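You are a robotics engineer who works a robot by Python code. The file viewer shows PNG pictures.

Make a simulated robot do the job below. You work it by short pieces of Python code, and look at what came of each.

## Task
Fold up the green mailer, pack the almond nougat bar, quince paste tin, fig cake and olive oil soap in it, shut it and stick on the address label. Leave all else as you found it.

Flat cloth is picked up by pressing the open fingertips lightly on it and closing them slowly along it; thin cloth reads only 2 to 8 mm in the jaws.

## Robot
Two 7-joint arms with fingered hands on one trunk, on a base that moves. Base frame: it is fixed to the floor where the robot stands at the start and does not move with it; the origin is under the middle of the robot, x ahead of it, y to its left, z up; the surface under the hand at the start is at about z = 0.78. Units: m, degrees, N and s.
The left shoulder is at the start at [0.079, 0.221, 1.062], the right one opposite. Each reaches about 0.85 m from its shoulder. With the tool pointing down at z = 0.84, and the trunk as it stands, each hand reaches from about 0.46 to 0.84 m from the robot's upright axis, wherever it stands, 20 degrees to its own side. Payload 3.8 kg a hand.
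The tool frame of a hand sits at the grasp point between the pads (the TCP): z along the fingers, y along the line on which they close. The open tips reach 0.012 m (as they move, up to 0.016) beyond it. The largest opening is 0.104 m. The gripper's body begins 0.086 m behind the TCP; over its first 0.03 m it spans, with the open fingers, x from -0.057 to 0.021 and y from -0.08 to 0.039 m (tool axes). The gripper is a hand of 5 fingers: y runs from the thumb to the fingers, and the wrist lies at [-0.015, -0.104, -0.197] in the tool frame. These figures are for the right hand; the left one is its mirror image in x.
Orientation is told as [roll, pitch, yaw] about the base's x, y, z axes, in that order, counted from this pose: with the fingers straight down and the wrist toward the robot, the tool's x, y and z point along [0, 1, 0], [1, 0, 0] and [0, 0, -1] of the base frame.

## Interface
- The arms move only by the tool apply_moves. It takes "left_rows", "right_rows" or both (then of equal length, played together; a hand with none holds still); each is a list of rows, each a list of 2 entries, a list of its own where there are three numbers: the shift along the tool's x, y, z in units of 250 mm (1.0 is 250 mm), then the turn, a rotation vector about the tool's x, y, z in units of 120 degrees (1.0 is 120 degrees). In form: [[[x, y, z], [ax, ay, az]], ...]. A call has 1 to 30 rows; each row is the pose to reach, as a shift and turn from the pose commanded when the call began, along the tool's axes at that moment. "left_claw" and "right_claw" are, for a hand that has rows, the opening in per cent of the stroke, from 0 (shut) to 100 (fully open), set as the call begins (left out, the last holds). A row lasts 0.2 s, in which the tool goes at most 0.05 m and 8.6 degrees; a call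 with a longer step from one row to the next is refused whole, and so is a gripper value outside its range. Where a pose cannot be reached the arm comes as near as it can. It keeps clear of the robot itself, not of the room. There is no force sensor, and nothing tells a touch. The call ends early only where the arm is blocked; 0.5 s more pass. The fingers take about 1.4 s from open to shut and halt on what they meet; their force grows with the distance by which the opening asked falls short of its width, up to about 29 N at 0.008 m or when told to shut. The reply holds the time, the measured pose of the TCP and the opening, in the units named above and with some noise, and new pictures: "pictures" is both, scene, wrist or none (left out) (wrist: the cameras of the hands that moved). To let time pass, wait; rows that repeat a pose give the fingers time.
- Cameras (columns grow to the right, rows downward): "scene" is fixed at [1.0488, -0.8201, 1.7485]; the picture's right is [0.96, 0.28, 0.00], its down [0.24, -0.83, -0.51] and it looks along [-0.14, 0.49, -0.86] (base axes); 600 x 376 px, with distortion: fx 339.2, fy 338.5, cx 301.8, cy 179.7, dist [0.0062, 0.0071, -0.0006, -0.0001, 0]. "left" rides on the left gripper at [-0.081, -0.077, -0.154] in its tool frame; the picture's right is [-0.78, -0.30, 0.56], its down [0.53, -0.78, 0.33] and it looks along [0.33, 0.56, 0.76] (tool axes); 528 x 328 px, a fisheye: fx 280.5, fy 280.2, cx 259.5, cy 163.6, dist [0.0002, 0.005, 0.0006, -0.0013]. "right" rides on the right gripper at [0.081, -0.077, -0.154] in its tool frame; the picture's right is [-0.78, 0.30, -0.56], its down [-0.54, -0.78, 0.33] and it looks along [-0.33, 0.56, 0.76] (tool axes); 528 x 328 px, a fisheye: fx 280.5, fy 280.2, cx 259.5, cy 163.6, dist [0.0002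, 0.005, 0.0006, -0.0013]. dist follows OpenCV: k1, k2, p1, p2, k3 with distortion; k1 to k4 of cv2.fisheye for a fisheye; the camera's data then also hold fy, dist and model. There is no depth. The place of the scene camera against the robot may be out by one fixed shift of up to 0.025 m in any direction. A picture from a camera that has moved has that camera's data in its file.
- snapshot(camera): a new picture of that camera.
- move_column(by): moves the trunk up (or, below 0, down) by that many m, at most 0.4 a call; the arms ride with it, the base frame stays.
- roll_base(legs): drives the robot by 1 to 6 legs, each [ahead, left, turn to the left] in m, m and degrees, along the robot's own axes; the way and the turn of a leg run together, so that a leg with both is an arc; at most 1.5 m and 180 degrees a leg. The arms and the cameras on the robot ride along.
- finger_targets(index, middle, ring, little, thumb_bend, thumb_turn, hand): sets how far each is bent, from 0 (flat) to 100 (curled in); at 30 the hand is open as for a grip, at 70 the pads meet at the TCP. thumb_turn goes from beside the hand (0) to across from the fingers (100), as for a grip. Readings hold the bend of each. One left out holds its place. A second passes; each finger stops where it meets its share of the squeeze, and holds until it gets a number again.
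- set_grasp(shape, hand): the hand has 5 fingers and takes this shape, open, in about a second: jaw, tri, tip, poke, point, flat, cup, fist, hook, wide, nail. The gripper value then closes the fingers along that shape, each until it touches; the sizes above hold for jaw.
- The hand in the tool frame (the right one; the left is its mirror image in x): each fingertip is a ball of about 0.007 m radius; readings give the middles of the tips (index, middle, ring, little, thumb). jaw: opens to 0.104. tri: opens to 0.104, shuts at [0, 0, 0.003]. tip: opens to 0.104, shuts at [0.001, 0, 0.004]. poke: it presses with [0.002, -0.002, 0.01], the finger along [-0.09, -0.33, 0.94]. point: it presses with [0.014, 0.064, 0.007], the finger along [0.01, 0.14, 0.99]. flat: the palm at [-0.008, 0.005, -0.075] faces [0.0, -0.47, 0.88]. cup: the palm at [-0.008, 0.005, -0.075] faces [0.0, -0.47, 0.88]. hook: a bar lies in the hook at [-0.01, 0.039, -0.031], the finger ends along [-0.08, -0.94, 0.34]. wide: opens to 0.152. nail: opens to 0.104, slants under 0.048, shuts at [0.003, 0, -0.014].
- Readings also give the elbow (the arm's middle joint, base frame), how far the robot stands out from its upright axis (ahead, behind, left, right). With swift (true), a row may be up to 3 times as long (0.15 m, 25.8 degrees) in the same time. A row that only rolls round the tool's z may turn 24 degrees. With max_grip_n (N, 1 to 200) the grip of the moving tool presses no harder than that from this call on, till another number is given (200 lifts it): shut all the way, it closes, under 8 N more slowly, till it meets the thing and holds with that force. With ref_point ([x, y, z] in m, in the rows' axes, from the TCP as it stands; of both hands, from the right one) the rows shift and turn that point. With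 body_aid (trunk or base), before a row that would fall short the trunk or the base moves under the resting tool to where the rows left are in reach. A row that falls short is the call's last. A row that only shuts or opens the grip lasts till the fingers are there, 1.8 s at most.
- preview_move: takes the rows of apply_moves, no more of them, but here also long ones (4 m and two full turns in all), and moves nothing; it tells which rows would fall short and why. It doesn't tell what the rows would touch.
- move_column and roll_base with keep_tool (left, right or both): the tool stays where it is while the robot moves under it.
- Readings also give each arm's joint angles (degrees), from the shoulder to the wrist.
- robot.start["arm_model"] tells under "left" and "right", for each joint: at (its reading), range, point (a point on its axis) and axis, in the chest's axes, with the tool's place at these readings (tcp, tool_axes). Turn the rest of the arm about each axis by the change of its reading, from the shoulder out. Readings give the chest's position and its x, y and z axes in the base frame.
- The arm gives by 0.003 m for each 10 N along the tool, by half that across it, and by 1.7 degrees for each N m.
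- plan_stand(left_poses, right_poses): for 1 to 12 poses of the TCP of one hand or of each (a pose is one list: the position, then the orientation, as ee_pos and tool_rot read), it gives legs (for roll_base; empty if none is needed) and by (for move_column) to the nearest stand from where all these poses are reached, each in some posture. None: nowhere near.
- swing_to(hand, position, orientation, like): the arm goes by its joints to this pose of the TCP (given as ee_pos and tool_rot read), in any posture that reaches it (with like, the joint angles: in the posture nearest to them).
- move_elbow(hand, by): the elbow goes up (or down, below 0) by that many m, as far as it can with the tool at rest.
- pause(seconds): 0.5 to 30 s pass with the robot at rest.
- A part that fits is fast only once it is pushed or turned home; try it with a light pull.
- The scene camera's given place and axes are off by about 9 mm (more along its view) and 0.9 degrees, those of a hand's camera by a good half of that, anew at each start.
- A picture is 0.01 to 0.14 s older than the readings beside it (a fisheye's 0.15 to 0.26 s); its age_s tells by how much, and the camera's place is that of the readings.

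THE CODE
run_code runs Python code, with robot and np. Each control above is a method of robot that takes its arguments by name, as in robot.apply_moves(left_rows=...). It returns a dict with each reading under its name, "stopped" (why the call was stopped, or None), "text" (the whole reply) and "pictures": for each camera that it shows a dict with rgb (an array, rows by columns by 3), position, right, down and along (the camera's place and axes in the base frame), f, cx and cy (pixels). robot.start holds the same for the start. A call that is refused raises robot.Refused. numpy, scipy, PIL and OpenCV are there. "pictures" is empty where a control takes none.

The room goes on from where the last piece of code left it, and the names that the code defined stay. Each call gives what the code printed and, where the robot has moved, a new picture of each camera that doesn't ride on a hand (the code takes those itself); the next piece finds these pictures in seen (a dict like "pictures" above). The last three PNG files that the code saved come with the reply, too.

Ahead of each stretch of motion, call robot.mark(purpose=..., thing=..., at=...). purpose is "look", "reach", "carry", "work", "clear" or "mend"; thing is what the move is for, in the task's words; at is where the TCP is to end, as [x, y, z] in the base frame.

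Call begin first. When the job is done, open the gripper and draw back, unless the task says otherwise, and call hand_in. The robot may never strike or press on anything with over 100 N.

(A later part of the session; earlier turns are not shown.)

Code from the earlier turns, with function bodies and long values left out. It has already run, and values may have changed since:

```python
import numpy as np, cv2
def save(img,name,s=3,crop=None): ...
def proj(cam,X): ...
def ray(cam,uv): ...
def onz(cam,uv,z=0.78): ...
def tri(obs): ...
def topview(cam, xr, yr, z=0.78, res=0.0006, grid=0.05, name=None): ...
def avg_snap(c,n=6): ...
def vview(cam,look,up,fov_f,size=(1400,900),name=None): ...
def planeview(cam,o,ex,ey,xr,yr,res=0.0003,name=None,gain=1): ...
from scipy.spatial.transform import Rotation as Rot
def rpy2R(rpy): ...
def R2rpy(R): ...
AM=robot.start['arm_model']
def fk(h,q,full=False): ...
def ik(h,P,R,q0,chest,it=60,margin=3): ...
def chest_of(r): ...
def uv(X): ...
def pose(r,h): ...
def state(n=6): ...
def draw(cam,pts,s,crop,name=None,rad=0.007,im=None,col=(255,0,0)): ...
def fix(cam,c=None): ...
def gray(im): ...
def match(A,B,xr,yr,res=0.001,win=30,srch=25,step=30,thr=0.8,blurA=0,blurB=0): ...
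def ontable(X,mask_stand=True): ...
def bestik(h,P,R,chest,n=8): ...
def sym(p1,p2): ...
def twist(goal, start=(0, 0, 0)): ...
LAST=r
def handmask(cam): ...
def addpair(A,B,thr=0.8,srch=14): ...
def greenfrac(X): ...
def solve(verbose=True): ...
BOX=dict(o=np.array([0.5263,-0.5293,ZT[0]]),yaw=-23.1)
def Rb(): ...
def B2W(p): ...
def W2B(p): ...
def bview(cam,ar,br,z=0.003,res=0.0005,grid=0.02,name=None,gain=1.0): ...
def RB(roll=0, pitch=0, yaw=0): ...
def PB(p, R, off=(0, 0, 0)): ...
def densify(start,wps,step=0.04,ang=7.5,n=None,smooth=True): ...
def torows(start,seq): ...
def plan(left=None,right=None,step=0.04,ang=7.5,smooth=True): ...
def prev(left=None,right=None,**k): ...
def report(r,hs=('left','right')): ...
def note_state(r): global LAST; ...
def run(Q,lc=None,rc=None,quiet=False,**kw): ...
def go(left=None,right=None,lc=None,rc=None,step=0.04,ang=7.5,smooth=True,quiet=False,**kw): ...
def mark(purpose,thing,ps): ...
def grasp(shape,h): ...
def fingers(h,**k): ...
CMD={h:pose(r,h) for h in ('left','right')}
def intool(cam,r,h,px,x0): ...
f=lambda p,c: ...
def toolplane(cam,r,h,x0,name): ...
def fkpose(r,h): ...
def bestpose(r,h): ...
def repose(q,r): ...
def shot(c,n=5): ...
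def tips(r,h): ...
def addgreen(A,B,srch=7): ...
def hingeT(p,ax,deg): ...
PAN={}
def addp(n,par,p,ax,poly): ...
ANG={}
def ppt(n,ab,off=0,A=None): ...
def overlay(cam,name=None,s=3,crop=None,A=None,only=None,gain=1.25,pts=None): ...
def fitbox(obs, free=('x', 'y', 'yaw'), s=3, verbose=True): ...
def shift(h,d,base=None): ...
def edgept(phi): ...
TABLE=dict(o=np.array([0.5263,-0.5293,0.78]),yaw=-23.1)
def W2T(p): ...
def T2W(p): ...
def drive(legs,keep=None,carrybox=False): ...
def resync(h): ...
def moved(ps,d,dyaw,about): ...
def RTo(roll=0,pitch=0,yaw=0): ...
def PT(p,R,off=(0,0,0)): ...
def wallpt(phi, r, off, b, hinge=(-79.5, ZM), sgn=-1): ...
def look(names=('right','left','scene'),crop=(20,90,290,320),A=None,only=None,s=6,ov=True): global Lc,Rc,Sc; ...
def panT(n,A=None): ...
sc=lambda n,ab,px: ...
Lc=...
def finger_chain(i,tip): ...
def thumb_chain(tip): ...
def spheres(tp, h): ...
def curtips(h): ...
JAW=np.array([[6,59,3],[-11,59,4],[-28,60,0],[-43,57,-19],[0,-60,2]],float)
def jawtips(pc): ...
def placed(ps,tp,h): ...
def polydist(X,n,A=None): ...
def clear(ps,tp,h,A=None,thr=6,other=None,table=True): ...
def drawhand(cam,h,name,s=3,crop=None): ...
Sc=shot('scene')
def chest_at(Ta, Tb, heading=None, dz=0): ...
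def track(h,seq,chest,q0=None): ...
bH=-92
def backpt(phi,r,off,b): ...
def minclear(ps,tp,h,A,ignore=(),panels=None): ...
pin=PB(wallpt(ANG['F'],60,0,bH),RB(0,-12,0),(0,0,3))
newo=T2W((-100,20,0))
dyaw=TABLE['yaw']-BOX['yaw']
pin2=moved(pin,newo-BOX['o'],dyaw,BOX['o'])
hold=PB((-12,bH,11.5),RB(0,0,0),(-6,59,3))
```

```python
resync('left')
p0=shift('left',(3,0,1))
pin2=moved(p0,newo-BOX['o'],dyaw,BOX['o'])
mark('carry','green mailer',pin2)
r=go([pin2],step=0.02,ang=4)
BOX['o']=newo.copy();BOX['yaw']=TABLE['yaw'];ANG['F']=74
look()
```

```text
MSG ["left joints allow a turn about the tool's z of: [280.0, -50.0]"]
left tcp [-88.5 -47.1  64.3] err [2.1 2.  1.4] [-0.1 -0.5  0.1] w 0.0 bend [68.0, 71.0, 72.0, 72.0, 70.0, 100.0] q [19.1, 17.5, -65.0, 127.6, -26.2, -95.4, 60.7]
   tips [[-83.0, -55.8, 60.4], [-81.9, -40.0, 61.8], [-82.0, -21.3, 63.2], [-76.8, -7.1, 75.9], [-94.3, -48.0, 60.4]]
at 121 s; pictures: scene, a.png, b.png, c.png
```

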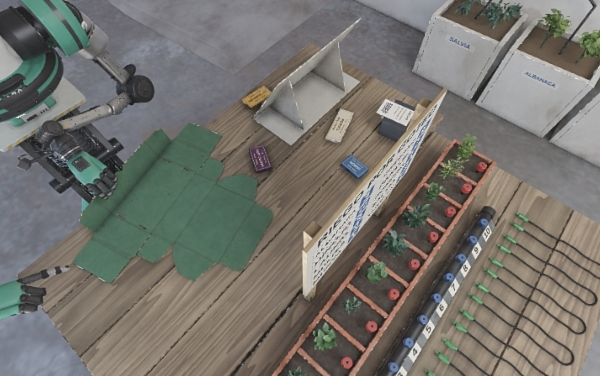

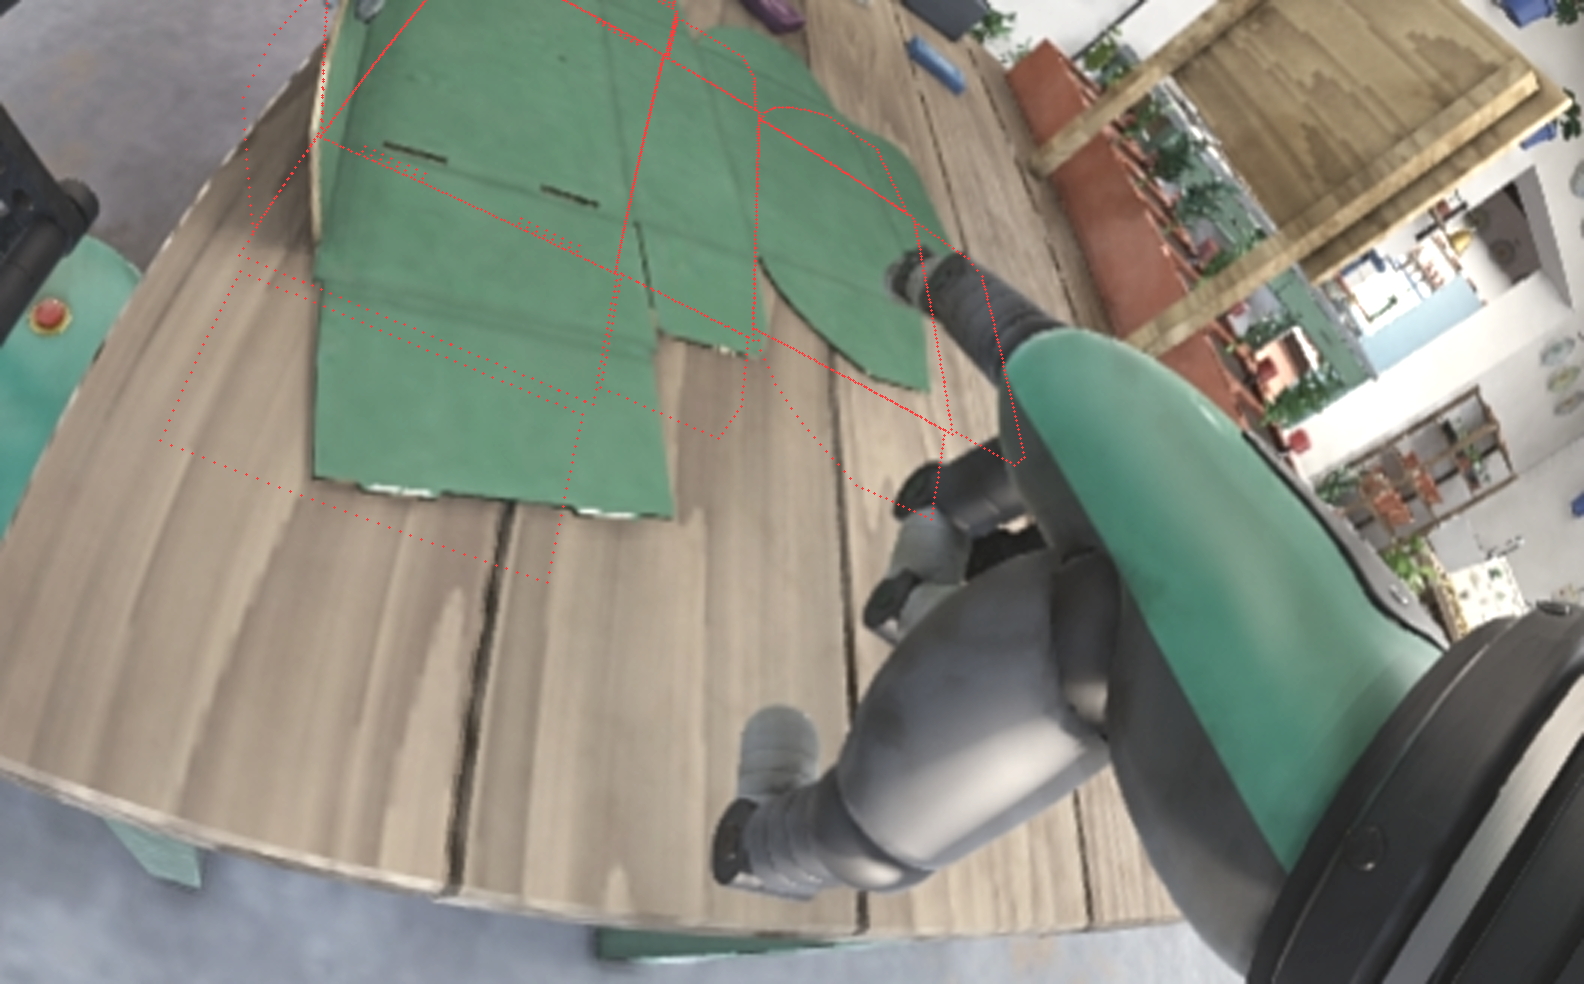

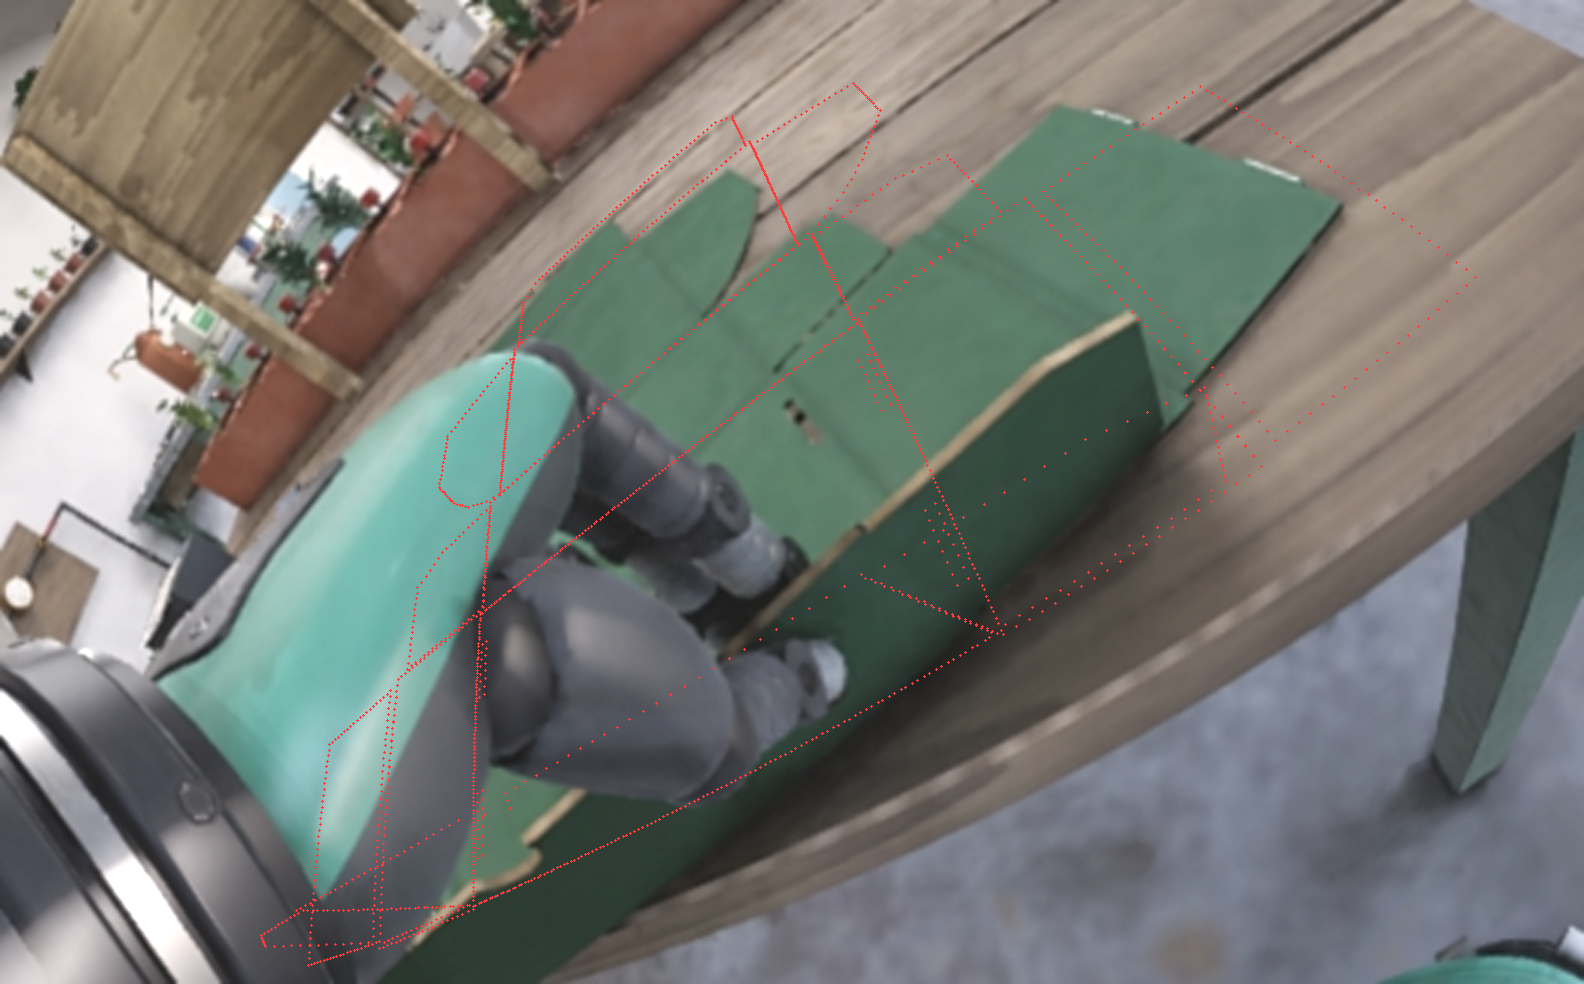

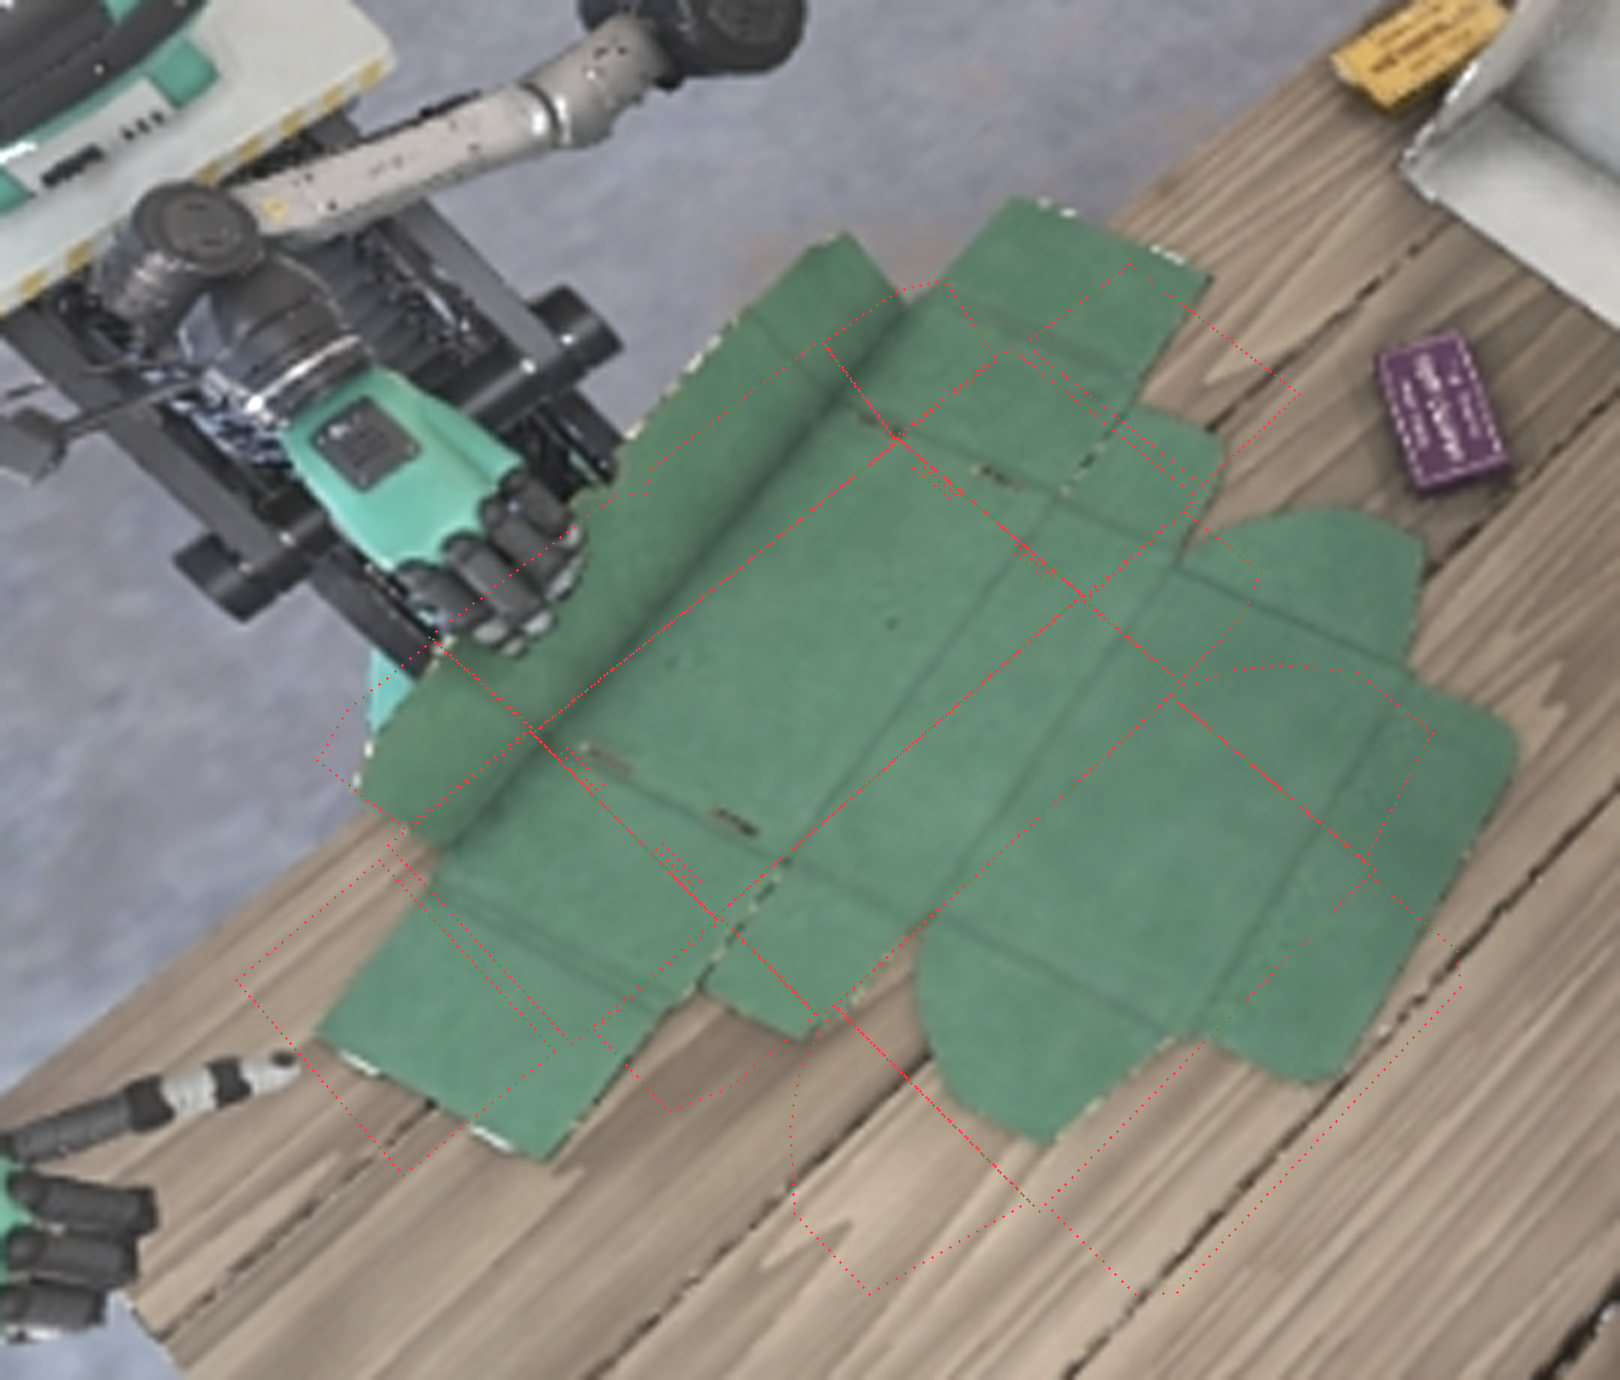

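```python
BOX['yaw']=-8.3;BOX['o']=T2W((-110,45,0))
obs=[sc('iR',(-74,-295),(316,1036)),sc('iR',(74,-295),(545,1161)),sc('iL',(-74,295),(1012,195)),sc('iL',(74,295),(1216,277)),sc('dR',(286,-187),(1045,1147)),sc('dL',(286,187),(1424,543)),
(Rc,'iR',(-74,-295),(315,477)),(Rc,'iR',(74,-295),(673,518)),(Rc,'dR',(286,-187),(927,389)),(Lc,'iR',(-74,-295),(1342,204)),(Lc,'iR',(74,-295),(1060,104)),(Lc,'dR',(286,-187),(729,170)),(Lc,'eFR',(-146,-196),(1135,317)),(Lc,'eFR',(-160.5,-120.5),(862,528))]
fitbox(obs,free=('x','y','yaw','F'))
print(W2T(BOX['o']),BOX['yaw']-TABLE['yaw'])
report(LAST)
overlay(Rc,'a.png');overlay(Lc,'b.png');overlay(Sc,'c.png',6,(20,90,290,320))
```

```text
{'x': 427.0, 'y': -445.5, 'yaw': -8.4, 'F': 74.6} res px [-0.8, -0.3, 0.5, 0.7, 0.1, -0.0, -0.3, -0.1, 0.9, 0.7, 1.3, 0.1, -2.4, -1.3, -1.5, -0.1, 0.8, 2.8, -0.4, -0.3, -0.6, 1.1, -0.6, 0.6, -0.5, -4.0, 1.2, 0.3]
[-124.20051516   38.08010798    0.        ] 14.715028276041553
left tcp [-95.2 -86.4  64.3] err [2.  2.1 1.4] [-0.1 -0.5  0.1] w 0.0 bend [68.0, 71.0, 72.0, 72.0, 70.0, 100.0] q [19.1, 17.5, -65.0, 127.6, -26.2, -95.4, 60.7]
   tips [[-89.4, -94.9, 60.4], [-88.9, -79.0, 61.8], [-89.6, -60.3, 63.2], [-85.0, -45.9, 75.9], [-101.0, -87.5, 60.4]]
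right tcp [  12.6 -390.2  125.1] err [-0.4  1.5  0.6] [-0.  0.  0.] w 0.1098 bend [0.0, 93.0, 95.0, 96.0, 43.0, 99.0] q [56.4, 58.0, -47.0, 76.2, 112.5, -73.7, -71.3]
   tips [[46.6, -306.1, 164.6], [14.3, -405.9, 170.4], [25.6, -418.8, 178.1], [34.5, -424.6, 183.7], [-3.6, -416.7, 134.9]]
at 121 s; pictures: a.png, b.png, c.png
```

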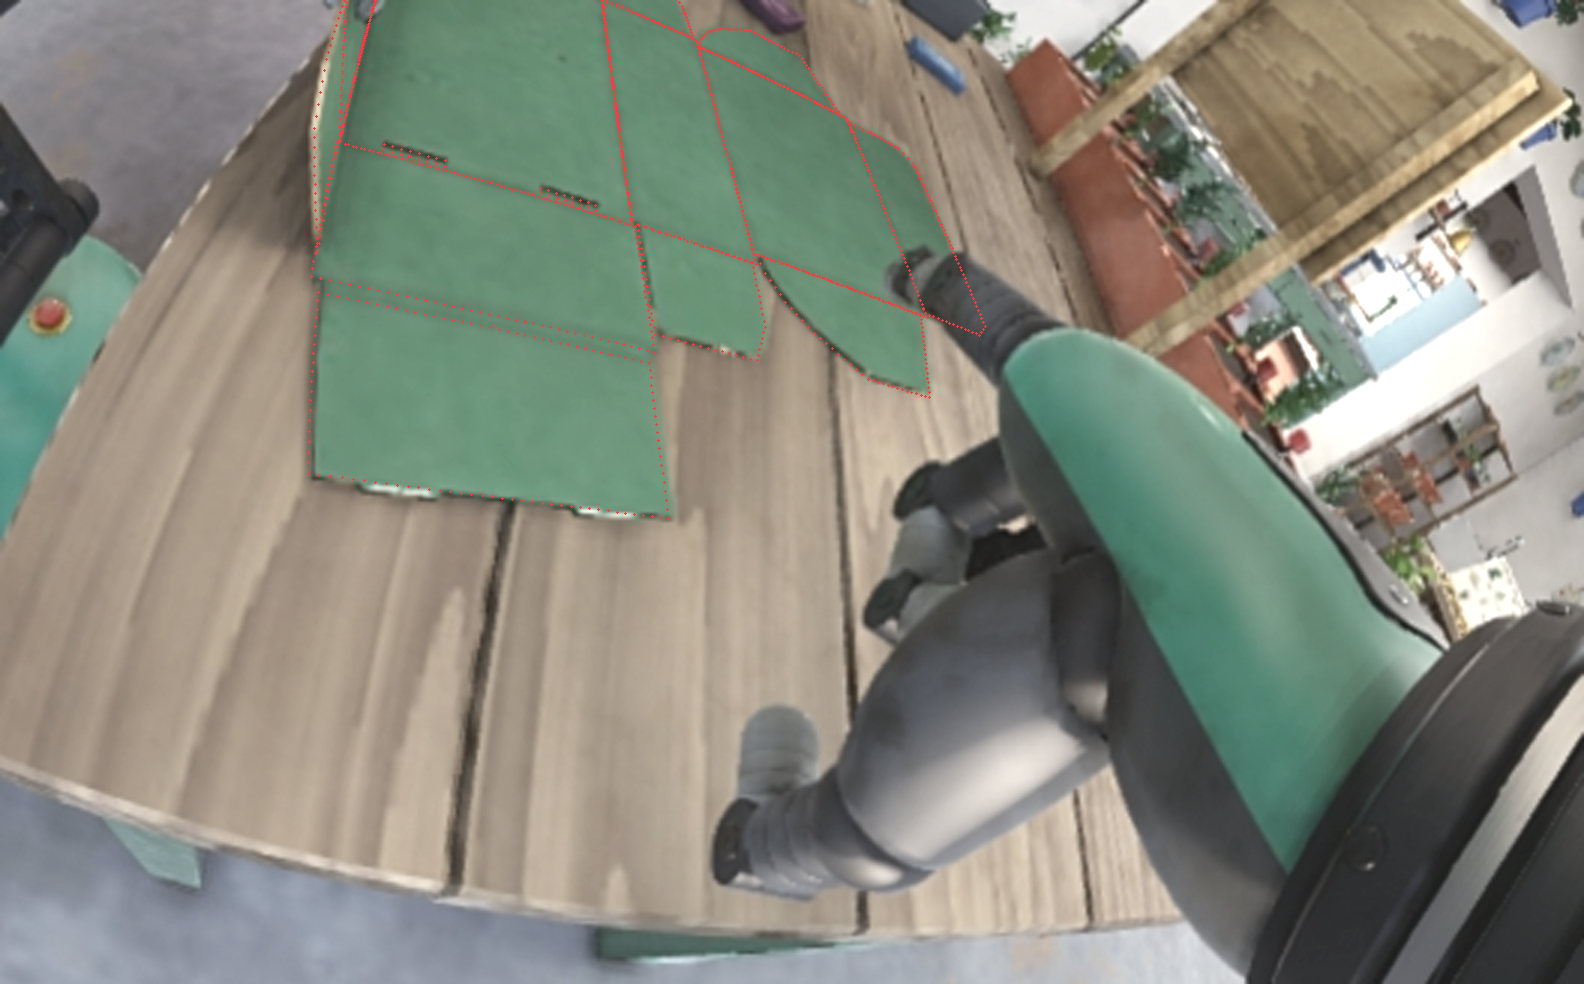

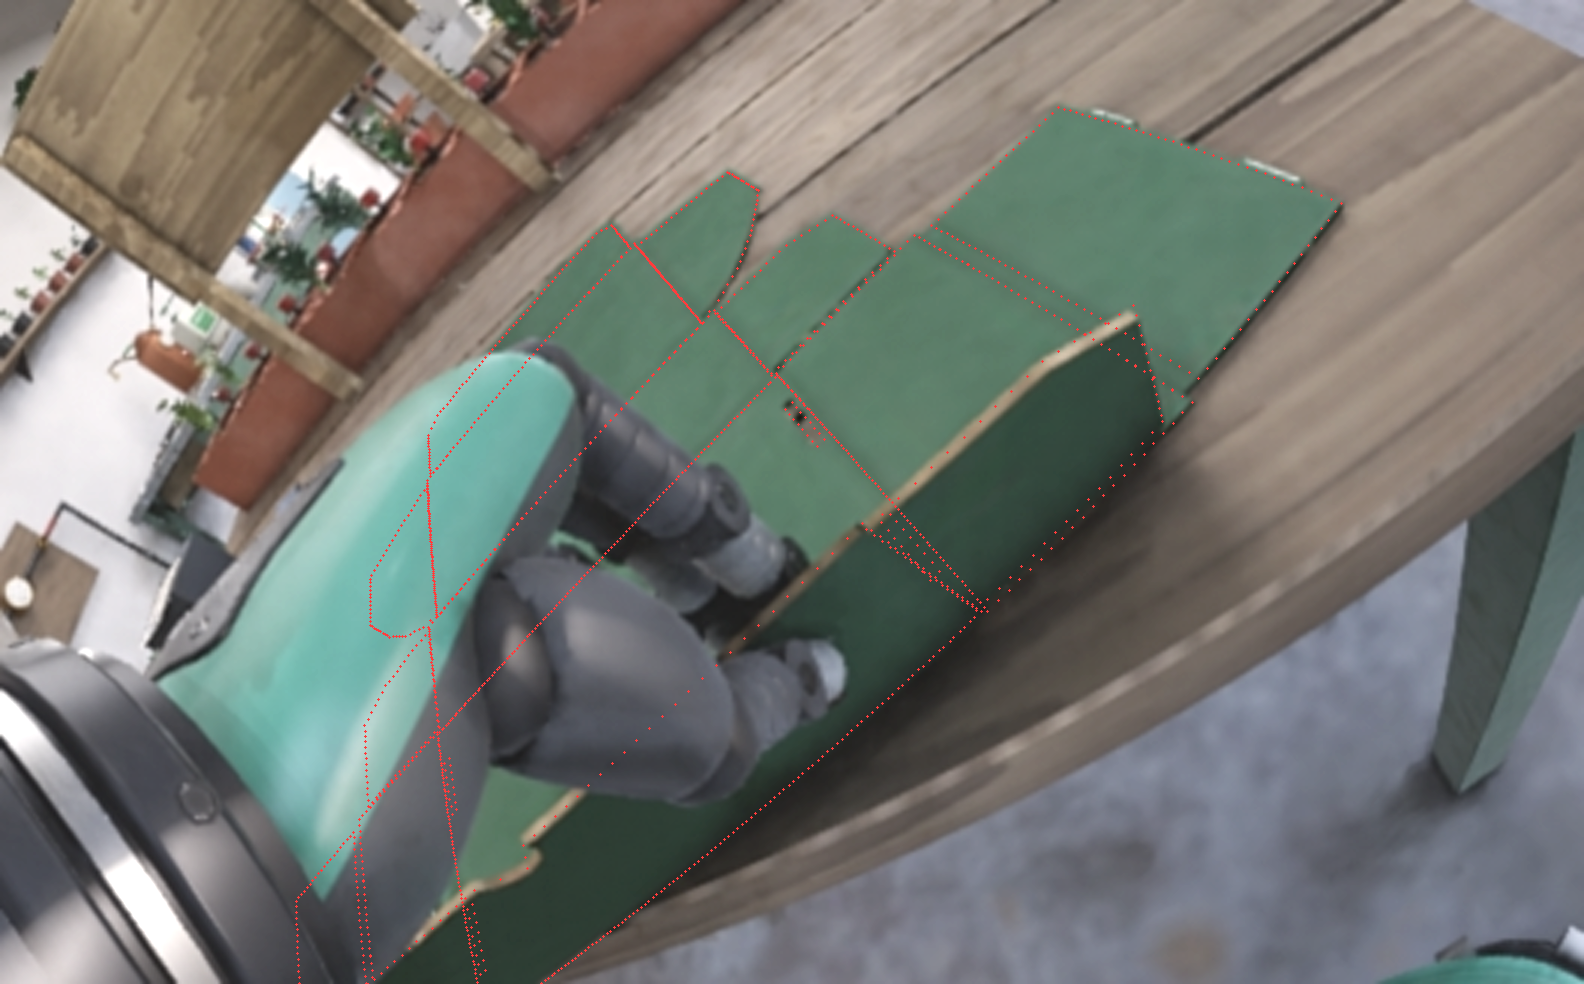

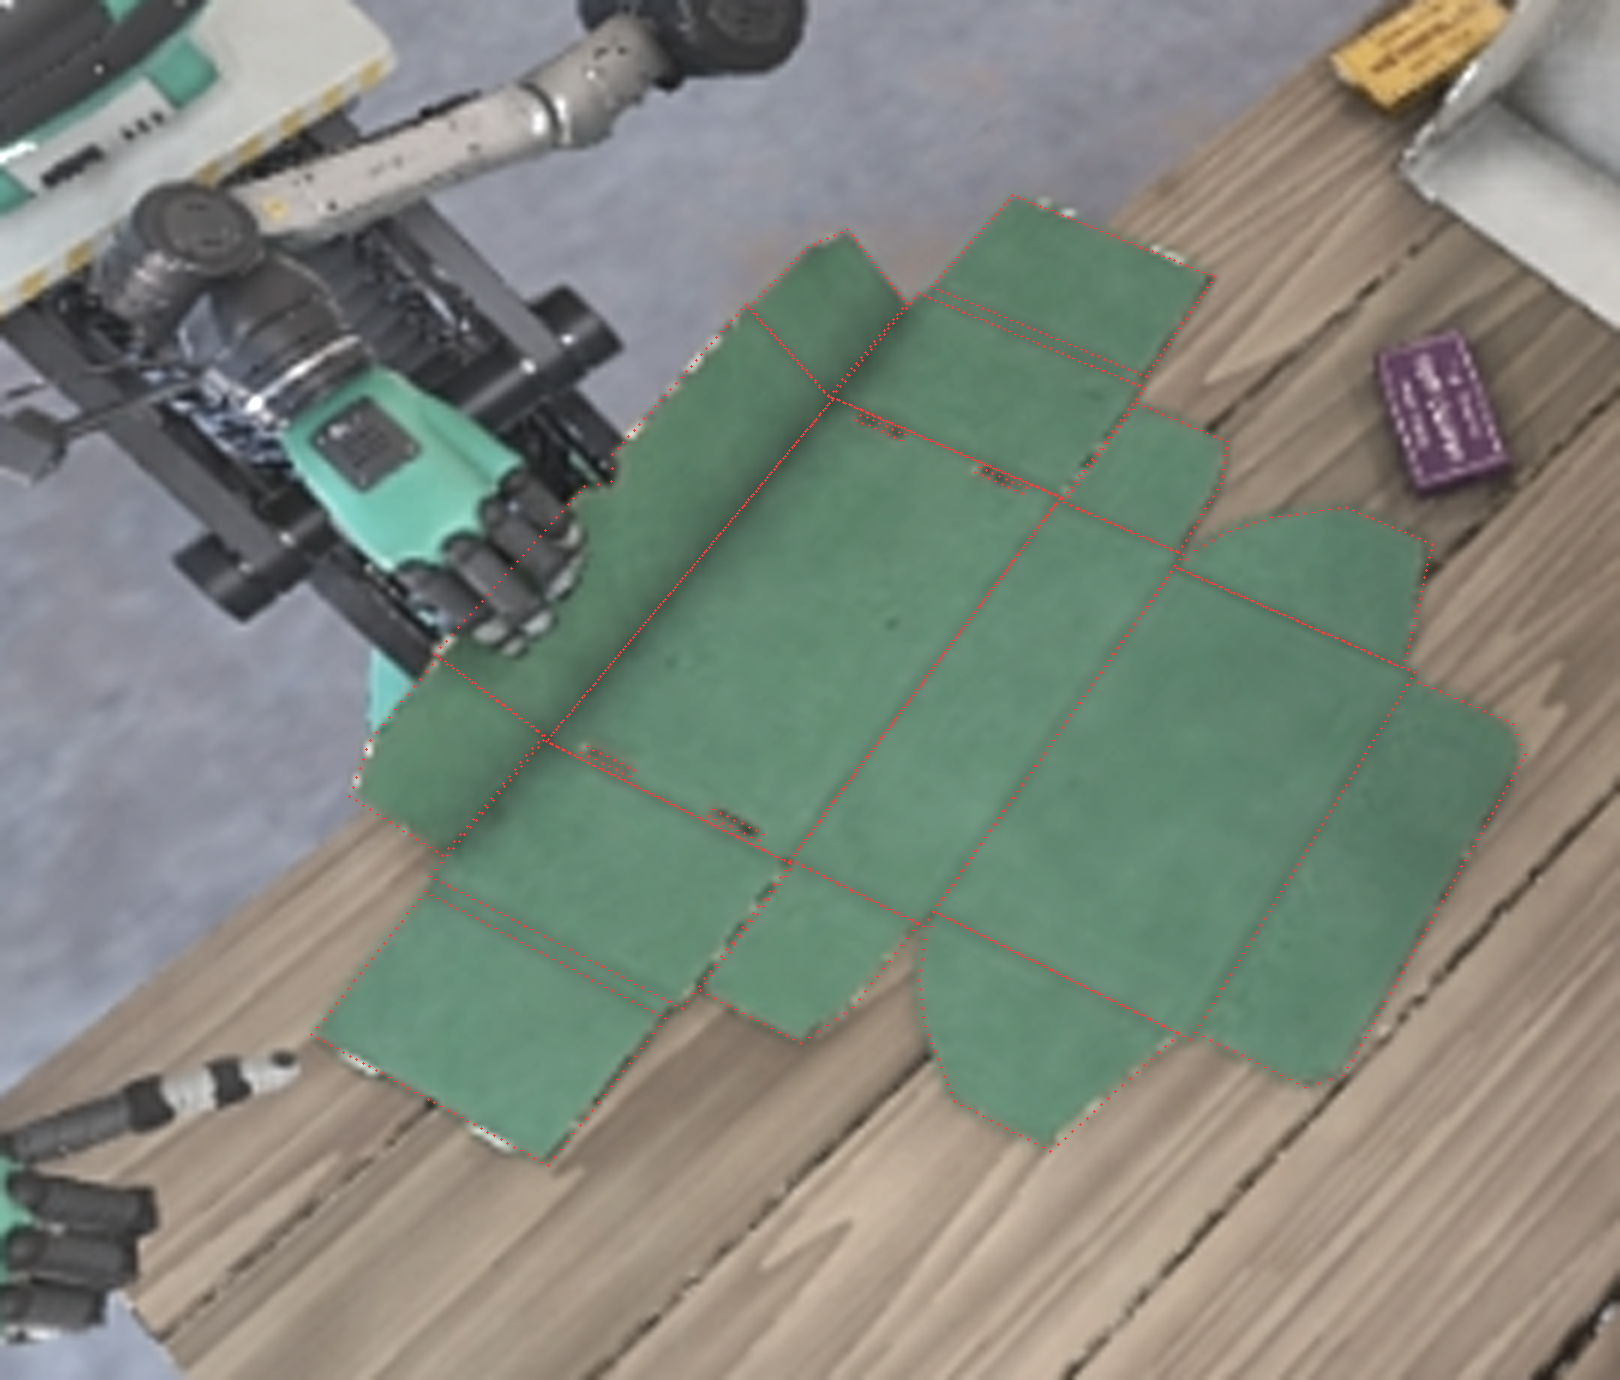

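```python
IPR=np.array(LAST['right_fingertips'][0])*1000;print(IPR)
RT_=curtips('right')
ch=(np.array(LAST['chest position']),np.array(LAST['chest axes']).T)
print(W2B(np.r_[LAST['robot x, y, heading'][:2],0.78])*1000)
for yw in (75,82,90):
    seq=[PB(backpt(phi,97,8.8,-104),RB(0,pt,yw),IPR) for phi,pt in ((25,-10),(45,-14),(65,-18),(90,-20),(110,-14),(130,-8))]
    print('yaw',yw)
    for o,ps,phi in zip(track('right',seq,ch),seq,(25,45,65,90,110,130)):
        hold=PB((-12,bH,11.5),RB(0,0,-10),(-6,59,3))
        print(phi,o,clear(ps,RT_,'right',dict(ANG,B=phi,F=88),other=(hold,JAW,'left')))
for yw in (0,-8,-15):
    hold=PB((-12,bH,11.5),RB(0,0,yw),(-6,59,3));print(yw,track('left',[hold],ch),clear(hold,JAW,'left',dict(ANG,B=130,F=88)))
print(AM['left']['range'],AM['right']['range'])
```

```text
[ 11.6  96.2 -23.8]
[-433.84693375   25.45159028    1.5       ]
yaw 75
25 (19, 1, [74, 1, -60, 7, 107, -73, -101]) {'i2-B': 3, 'i3-B': 3, 'i2-lid': 1, 'i3-lid': -5, 'i1-dR': 3, 'i3-dR': -8, 'i2-dR': -8, 't2-table': -3, 't3-table': -3}
45 (1, 0, [75, 2, -58, 5, 110, -76, -103]) {'i2-B': 6, 'i3-B': 6, 'i2-lid': 2, 'i3-lid': -4, 'i1-dR': 0, 'i3-dR': -9, 'i2-dR': -9}
65 (12, 4, [75, 3, -56, 5, 112, -82, -104]) {'i2-lid': 2, 'i3-lid': -3, 'i1-dR': -3, 'i3-dR': -8, 'i2-dR': -8}
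90 (29, 9, [74, 5, -56, 5, 115, -89, -105]) {'i2-lid': 3, 'i3-lid': -2, 'm2-eBR': -3, 'm1-eBR': 1, 'm3-eBR': 0, 'i1-dR': -8, 'i3-dR': -6, 'i2-dR': -9}
110 (46, 15, [75, 4, -61, 5, 114, -93, -102]) {'i2-lid': 3, 'i3-lid': -1, 'm2-eBR': -1, 'm1-eBR': -1, 'i1-dR': -11, 'i3-dR': -3, 'palm-dR': 1, 'i2-dR': -7}
130 (60, 19, [75, 4, -66, 5, 114, -95, -100]) {'i2-lid': 6, 'i3-lid': 0, 'm2-eBR': 6, 'm1-eBR': 5, 'i1-dR': 2, 'i3-dR': 1, 'i2-dR': 2}
yaw 82
25 (43, 2, [75, 0, -59, 5, 105, -77, -106]) {'i2-B': 5, 'i3-B': 5, 'i2-lid': 2, 'i3-lid': -4, 'r1-dR': 3, 'i2-dR': -9, 'i3-dR': -9, 'i1-dR': 0, 'palm-dR': 5, 'l1-dR': 5, 't2-table': -3, 't3-table': -3}
45 (25, 1, [76, 1, -58, 5, 109, -81, -106]) {'i2-lid': 2, 'i3-lid': -3, 'i1-dR': -4, 'i3-dR': -7, 'r1-dR': 4, 'i2-dR': -9}
65 (0, 0, [74, 4, -56, 9, 111, -83, -106]) {'i2-lid': 3, 'i3-lid': -2, 'i1-dR': -8, 'i3-dR': -5, 'i2-dR': -10}
90 (16, 5, [75, 4, -56, 5, 113, -90, -108]) {'i2-lid': 4, 'i3-lid': -1, 'i1-dR': -10, 'i3-dR': -3, 'i2-dR': -8}
110 (34, 11, [76, 4, -60, 5, 111, -94, -106]) {'i2-lid': 5, 'i3-lid': 0, 'm2-eBR': 4, 'm1-eBR': 4, 'i1-dR': -3, 'i3-dR': -1, 'i2-dR': -2}
130 (49, 15, [76, 3, -65, 5, 111, -96, -104]) {'i3-lid': 0, 'm2-eBR': 5, 'm1-eBR': 5, 'i2-dR': 3, 'i3-dR': 2}
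yaw 90
25 (67, 3, [76, -1, -60, 5, 104, -82, -110]) {'i2-lid': 2, 'i3-lid': -4, 'r1-dR': -8, 'i2-dR': -8, 'i3-dR': -8, 'i1-dR': -3, 'palm-dR': -3, 'm1-dR': 0, 'l1-dR': -1, 't2-table': -3, 't3-table': -3}
45 (51, 2, [77, 0, -59, 5, 107, -85, -110]) {'i2-lid': 3, 'i3-lid': -2, 'r1-dR': 6, 'i2-dR': -10, 'i3-dR': -5, 'i1-dR': -8, 'palm-dR': 0, 'm1-dR': 0}
65 (30, 2, [77, 1, -59, 5, 111, -88, -111]) {'i2-lid': 4, 'i3-lid': -1, 'i1-dR': -8, 'i3-dR': -3, 'i2-dR': -7}
90 (2, 1, [76, 3, -58, 5, 112, -92, -112]) {'i2-lid': 6, 'i3-lid': 0, 'i1-dR': -2, 'i3-dR': 0, 'i2-dR': -2}
110 (21, 7, [77, 3, -61, 5, 110, -95, -110]) {'i3-lid': 0, 'i1-dR': 3, 'i3-dR': 1, 'i2-dR': 2}
130 (36, 11, [77, 2, -66, 5, 109, -97, -109]) {'i3-lid': 0, 'i2-dR': 5, 'i3-dR': 3}
0 [(0, 0, [18, 9, -56, 115, -20, -100, 66])] {'i3-base': 1, 'm3-base': 0, 'r3-base': 4, 'palm-F': 5, 'i3-table': 4, 'm3-table': 3}
-8 [(0, 0, [19, 14, -56, 118, -15, -96, 61])] {'i3-base': 1, 'm3-base': 0, 'r3-base': 4, 'palm-F': 5, 'i3-table': 4, 'm3-table': 3}
-15 [(0, 0, [19, 19, -56, 121, -10, -92, 57])] {'i3-base': 1, 'm3-base': 0, 'r3-base': 4, 'palm-F': 6, 't0-F': 4, 'wrist-tuck': 6, 'i3-table': 4, 'm3-table': 3}
[[-66.0, 170.0], [-23.0, 147.0], [-147.0, 147.0], [2.0, 144.0], [-164.0, 164.0], [-115.0, 115.0], [-172.0, 172.0]] [[-66.0, 170.0], [-23.0, 147.0], [-147.0, 147.0], [2.0, 144.0], [-164.0, 164.0], [-115.0, 115.0], [-172.0, 172.0]]
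at 121 s; pictures: none, as the robot has not moved
```

```python
def spx(px,s=6,of=(20,90)):return (np.array(px)+.5)/s-.5+of
figc=np.array([W2T(onz(fix(Sc),spx(p),0.7785+0.022)) for p in [(1375,352),(1462,332),(1508,465),(1420,490)]]);print(figc.round(0))
BOX0=dict(o=BOX['o'].copy(),yaw=BOX['yaw'])
pinB=np.array([-95,-87.,0]);pinW=B2W(pinB/1000);print('pinch T',W2T(pinW))
def setbox(dT,dyaw):
    Rz=Rot.from_euler('z',dyaw,degrees=True).as_matrix()
    BOX['o']=pinW+Rz@(BOX0['o']-pinW)+(T2W((dT[0],dT[1],0))-T2W((0,0,0)));BOX['yaw']=BOX0['yaw']+dyaw
def mik(h,ps,ch,seeds):
    best=None
    for q0 in seeds:
        q,ep,er=ik(h,ps[0],ps[1],q0,ch,80)
        if best is None or ep+er/300<best[0]:best=(ep+er/300,(round(ep*1000),round(er),q.round().astype(int).tolist()))
        if best[0]<0.001:break
    return best[1]
SR=[LAST['right_joint angles'],[60,30,-50,50,110,-80,-90],[40,40,-20,70,90,-60,-90]]
for dT,dy in (((0,-20),-15),((0,-30),-23),((0,-30),-30)):
    setbox(dT,dy);print('---',dT,dy,'box',W2T(BOX['o']).round(0),'corners',[W2T(B2W(np.array(p)/1000))[:2].round(0).tolist() for p in [(74,295,0),(-74,295,0),(-74,-295,0),(-80,-122,0),(394,95,0)]])
    for yw in (85,95):
        print(yw,[mik('right',PB(backpt(phi,97,8.8,-104),RB(0,pt,yw),IPR),ch,SR) for phi,pt in ((20,-15),(45,-18),(90,-20),(130,-8))])
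    hold=PB((-12,bH,11.5),RB(0,0,0),(-6,59,3));print('hold',track('left',[hold],ch))
BOX['o']=BOX0['o'].copy();BOX['yaw']=BOX0['yaw']
```

```text
[[[ -1. 357.  22.]]

 [[ 28. 400.  22.]]

 [[112. 349.  22.]]

 [[ 85. 305.  22.]]]
pinch T [-193.98561244  -70.19749911    0.        ]
--- (0, -20) -15 box [-99.  -4.   0.] corners [[-23.0, 291.0], [-171.0, 292.0], [-174.0, -298.0], [-179.0, -125.0], [296.0, 89.0]]
85 [(20, 1, [62, 15, -37, 25, 92, -76, -98]), (0, 0, [65, 20, -52, 28, 111, -76, -97]), (0, 0, [52, 40, -51, 69, 114, -67, -81]), (0, 0, [49, 52, -55, 92, 103, -62, -64])]
95 [(39, 5, [63, 17, -43, 30, 96, -76, -101]), (29, 1, [65, 15, -37, 25, 93, -86, -102]), (0, 0, [60, 31, -52, 51, 113, -80, -92]), (0, 0, [54, 45, -55, 81, 105, -72, -75])]
hold [(0, 0, [21, 11, -59, 115, -13, -93, 57])]
--- (0, -30) -23 box [-87. -28.   0.] corners [[28.0, 253.0], [-118.0, 275.0], [-203.0, -309.0], [-184.0, -137.0], [316.0, 9.0]]
85 [(0, 0, [62, 24, -51, 28, 110, -70, -96]), (0, 0, [56, 34, -50, 49, 112, -67, -87]), (0, 0, [46, 49, -48, 79, 116, -59, -77]), (0, 0, [44, 60, -53, 100, 103, -54, -58])]
95 [(29, 1, [62, 19, -35, 25, 92, -81, -102]), (2, 1, [70, 15, -33, 11, 93, -85, -108]), (0, 0, [53, 41, -50, 64, 116, -72, -87]), (0, 0, [49, 54, -53, 90, 106, -65, -70])]
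hold [(0, 0, [23, 12, -60, 114, -9, -89, 53])]
--- (0, -30) -30 box [-79. -41.   0.] corners [[70.0, 224.0], [-73.0, 263.0], [-229.0, -306.0], [-189.0, -138.0], [326.0, -54.0]]
85 [(0, 0, [53, 36, -50, 49, 111, -62, -86]), (0, 0, [49, 43, -48, 63, 114, -60, -81]), (0, 0, [40, 57, -46, 87, 117, -51, -73]), (0, 0, [40, 67, -53, 107, 101, -46, -51])]
95 [(2, 1, [67, 18, -32, 11, 92, -79, -107]), (0, 0, [58, 33, -49, 42, 114, -74, -94]), (0, 0, [46, 49, -48, 75, 118, -65, -82]), (0, 0, [44, 61, -52, 97, 106, -58, -64])]
hold [(0, 0, [25, 15, -60, 115, -4, -86, 48])]
at 121 s; pictures: none, as the robot has not moved
```

```python
RT_=curtips('right')
def earpose(b=-140,z=52,gap=0,yaw=98,pitch=5):
    p=wallpt(ANG['F'],z,-(9+gap),b);return PB(p,RB(0,pitch,yaw),IPR)
Lp=CMD['left']
e0=earpose(gap=14);e0hi=shift('right',(0,-25,55),e0)
for ps in (e0hi,e0,earpose()):print(clear(ps,RT_,'right',other=(Lp,curtips('left'),'left')),mik('right',ps,ch,SR))
RW=[];LW=[]
for t in (0.33,0.66,1):
    setbox((0,-25*t),-23*t);RW.append(earpose(gap=-4));LW.append(PB((-94,-87,63),RB(0,-12,-14.7*(1-t))))
    print(t,clear(RW[-1],RT_,'right',other=(LW[-1],curtips('left'),'left')),mik('right',RW[-1],ch,SR),track('left',[LW[-1]],ch))
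for dz in (-0.05,-0.08):
    c2=chest_at(-550,-48,dz=dz)
    for yw in (85,95):
        print(dz,yw,[mik('right',PB(backpt(phi,97,8.8,-104),RB(0,pt,yw),IPR),c2,SR) for phi,pt in ((20,-15),(45,-18),(90,-20),(130,-8))])
    hold=PB((-12,bH,11.5),RB(0,0,0),(-6,59,3));print('hold',track('left',[hold],c2))
BOX['o']=BOX0['o'].copy();BOX['yaw']=BOX0['yaw']
```

```text
{} (0, 0, [60, 51, -58, 95, 99, -86, -75])
{} (0, 0, [56, 47, -61, 94, 95, -81, -76])
{'i2-eFR': 5, 'i3-eFR': 1} (0, 0, [55, 49, -61, 97, 95, -79, -75])
0.33 {'i2-eFR': 1, 'i3-eFR': -4} (0, 0, [50, 57, -59, 104, 95, -74, -69]) [(0, 0, [20, 18, -65, 127, -24, -94, 59])]
0.66 {'i2-eFR': 1, 'i3-eFR': -3} (0, 0, [47, 64, -58, 111, 94, -67, -62]) [(0, 0, [20, 17, -65, 127, -23, -92, 58])]
1 {'i2-eFR': 1, 'i3-eFR': -3} (0, 0, [42, 70, -56, 117, 93, -60, -55]) [(0, 0, [21, 17, -66, 127, -21, -91, 57])]
-0.05 85 [(0, 0, [61, 35, -50, 54, 108, -68, -81]), (0, 0, [58, 41, -48, 65, 111, -66, -76]), (0, 0, [50, 55, -46, 89, 115, -59, -68]), (0, 0, [50, 65, -50, 108, 103, -56, -51])]
-0.05 95 [(0, 0, [73, 21, -51, 24, 108, -82, -99]), (0, 0, [67, 32, -49, 46, 111, -79, -89]), (0, 0, [56, 47, -47, 77, 116, -72, -78]), (0, 0, [54, 58, -50, 99, 106, -67, -62])]
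hold [(0, 0, [26, 10, -57, 123, -9, -99, 48])]
-0.08 85 [(0, 0, [63, 40, -49, 63, 108, -68, -75]), (0, 0, [60, 45, -47, 73, 111, -66, -71]), (0, 0, [52, 58, -44, 95, 115, -59, -64]), (0, 0, [53, 68, -48, 113, 104, -58, -48])]
-0.08 95 [(0, 0, [71, 30, -50, 43, 108, -80, -89]), (0, 0, [68, 36, -48, 56, 111, -79, -83]), (0, 0, [58, 50, -45, 83, 116, -72, -73]), (0, 0, [57, 61, -48, 103, 107, -68, -59])]
hold [(0, 0, [29, 7, -56, 126, -10, -105, 46])]
at 121 s; pictures: none, as the robot has not moved
```

```python
def column(by,keep=None):
    r=robot.move_column(by=by,**({'keep_tool':keep} if keep else {}));note_state(r)
    for h in CMD:
        if keep not in (h,'both'):resync(h)
    print(r['stopped'],r['chest position'],r['trunk travel left (down, up)']);report(r);return r
def chest():return (np.array(LAST['chest position']),np.array(LAST['chest axes']).T)
mark('reach','green mailer (front right ear)',e0)
column(-0.06,'left')
go(None,[e0])
mark('carry','green mailer',RW[-1])
go([CMD['left']]+LW,[earpose(gap=-2)]+RW,step=0.012,ang=3.5)
setbox((0,-25),-23)
look()
```

```text
None [0.0257, -0.3649, 1.1161] [-0.19, 0.266]
left tcp [-95.3 -86.4  64.3] err [1.9 2.1 1.4] [-0.1 -0.5  0.1] w 0.0 bend [68.0, 71.0, 72.0, 72.0, 70.0, 100.0] q [25.0, 12.0, -64.6, 135.6, -27.8, -107.2, 53.3]
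   tips [[-89.3, -94.2, 60.9], [-88.7, -76.2, 62.3], [-88.0, -60.9, 65.0], [-85.0, -45.2, 76.5], [-100.9, -86.8, 60.9]]
right tcp [  12.2 -392.    65.4] err [-0.4 -0.1 -0.4] [-0.1 -0.   0. ] w 0.1098 bend [0.0, 93.0, 95.0, 96.0, 43.0, 99.0] q [43.3, 49.6, -18.0, 82.5, 96.4, -85.0, -66.1]
   tips [[46.6, -307.0, 105.6], [14.2, -406.7, 111.5], [25.5, -419.6, 119.3], [34.3, -425.4, 124.9], [-3.6, -417.5, 76.0]]
MSG ["right joints allow a turn about the tool's z of: [140.0, -130.0]"]
right tcp [ -46.7 -233.8   43.3] err [-0.7  1.6  0.6] [-0.3 -0.   0.2] w 0.1098 bend [0.0, 93.0, 95.0, 96.0, 43.0, 99.0] q [48.1, 41.6, -35.9, 103.4, 86.6, -98.1, -67.8]
   tips [[-71.6, -138.4, 58.8], [-37.4, -232.3, 91.2], [-20.8, -233.5, 100.1], [-10.4, -231.2, 105.6], [-44.0, -260.3, 61.8]]
MSG ["left joints allow a turn about the tool's z of: [270.0, -40.0]", "right joints allow a turn about the tool's z of: [50.0, -160.0]"]
left tcp [ -98.5 -110.1   63. ] err [1.9 1.5 0. ] [ 0.2  0.  -0.1] w 0.0 bend [70.0, 71.0, 71.0, 72.0, 69.0, 100.0] q [26.4, 11.5, -64.2, 134.5, -22.2, -102.5, 48.9]
   tips [[-96.9, -117.5, 61.6], [-90.4, -102.8, 61.5], [-86.9, -86.4, 63.5], [-82.6, -70.5, 76.3], [-105.4, -107.2, 59.4]]
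right tcp [-129.1 -258.    38.6] err [1.  2.1 0.7] [ 0.4 -0.  -0.7] w 0.1101 bend [0.0, 93.0, 95.0, 96.0, 43.0, 99.0] q [21.1, 64.0, -18.5, 126.1, 89.6, -77.9, -49.0]
   tips [[-111.0, -161.8, 55.7], [-120.3, -260.9, 86.1], [-105.7, -268.9, 94.9], [-95.3, -271.0, 100.5], [-137.6, -283.6, 56.4]]
at 126 s; pictures: scene, a.png, b.png, c.png
```

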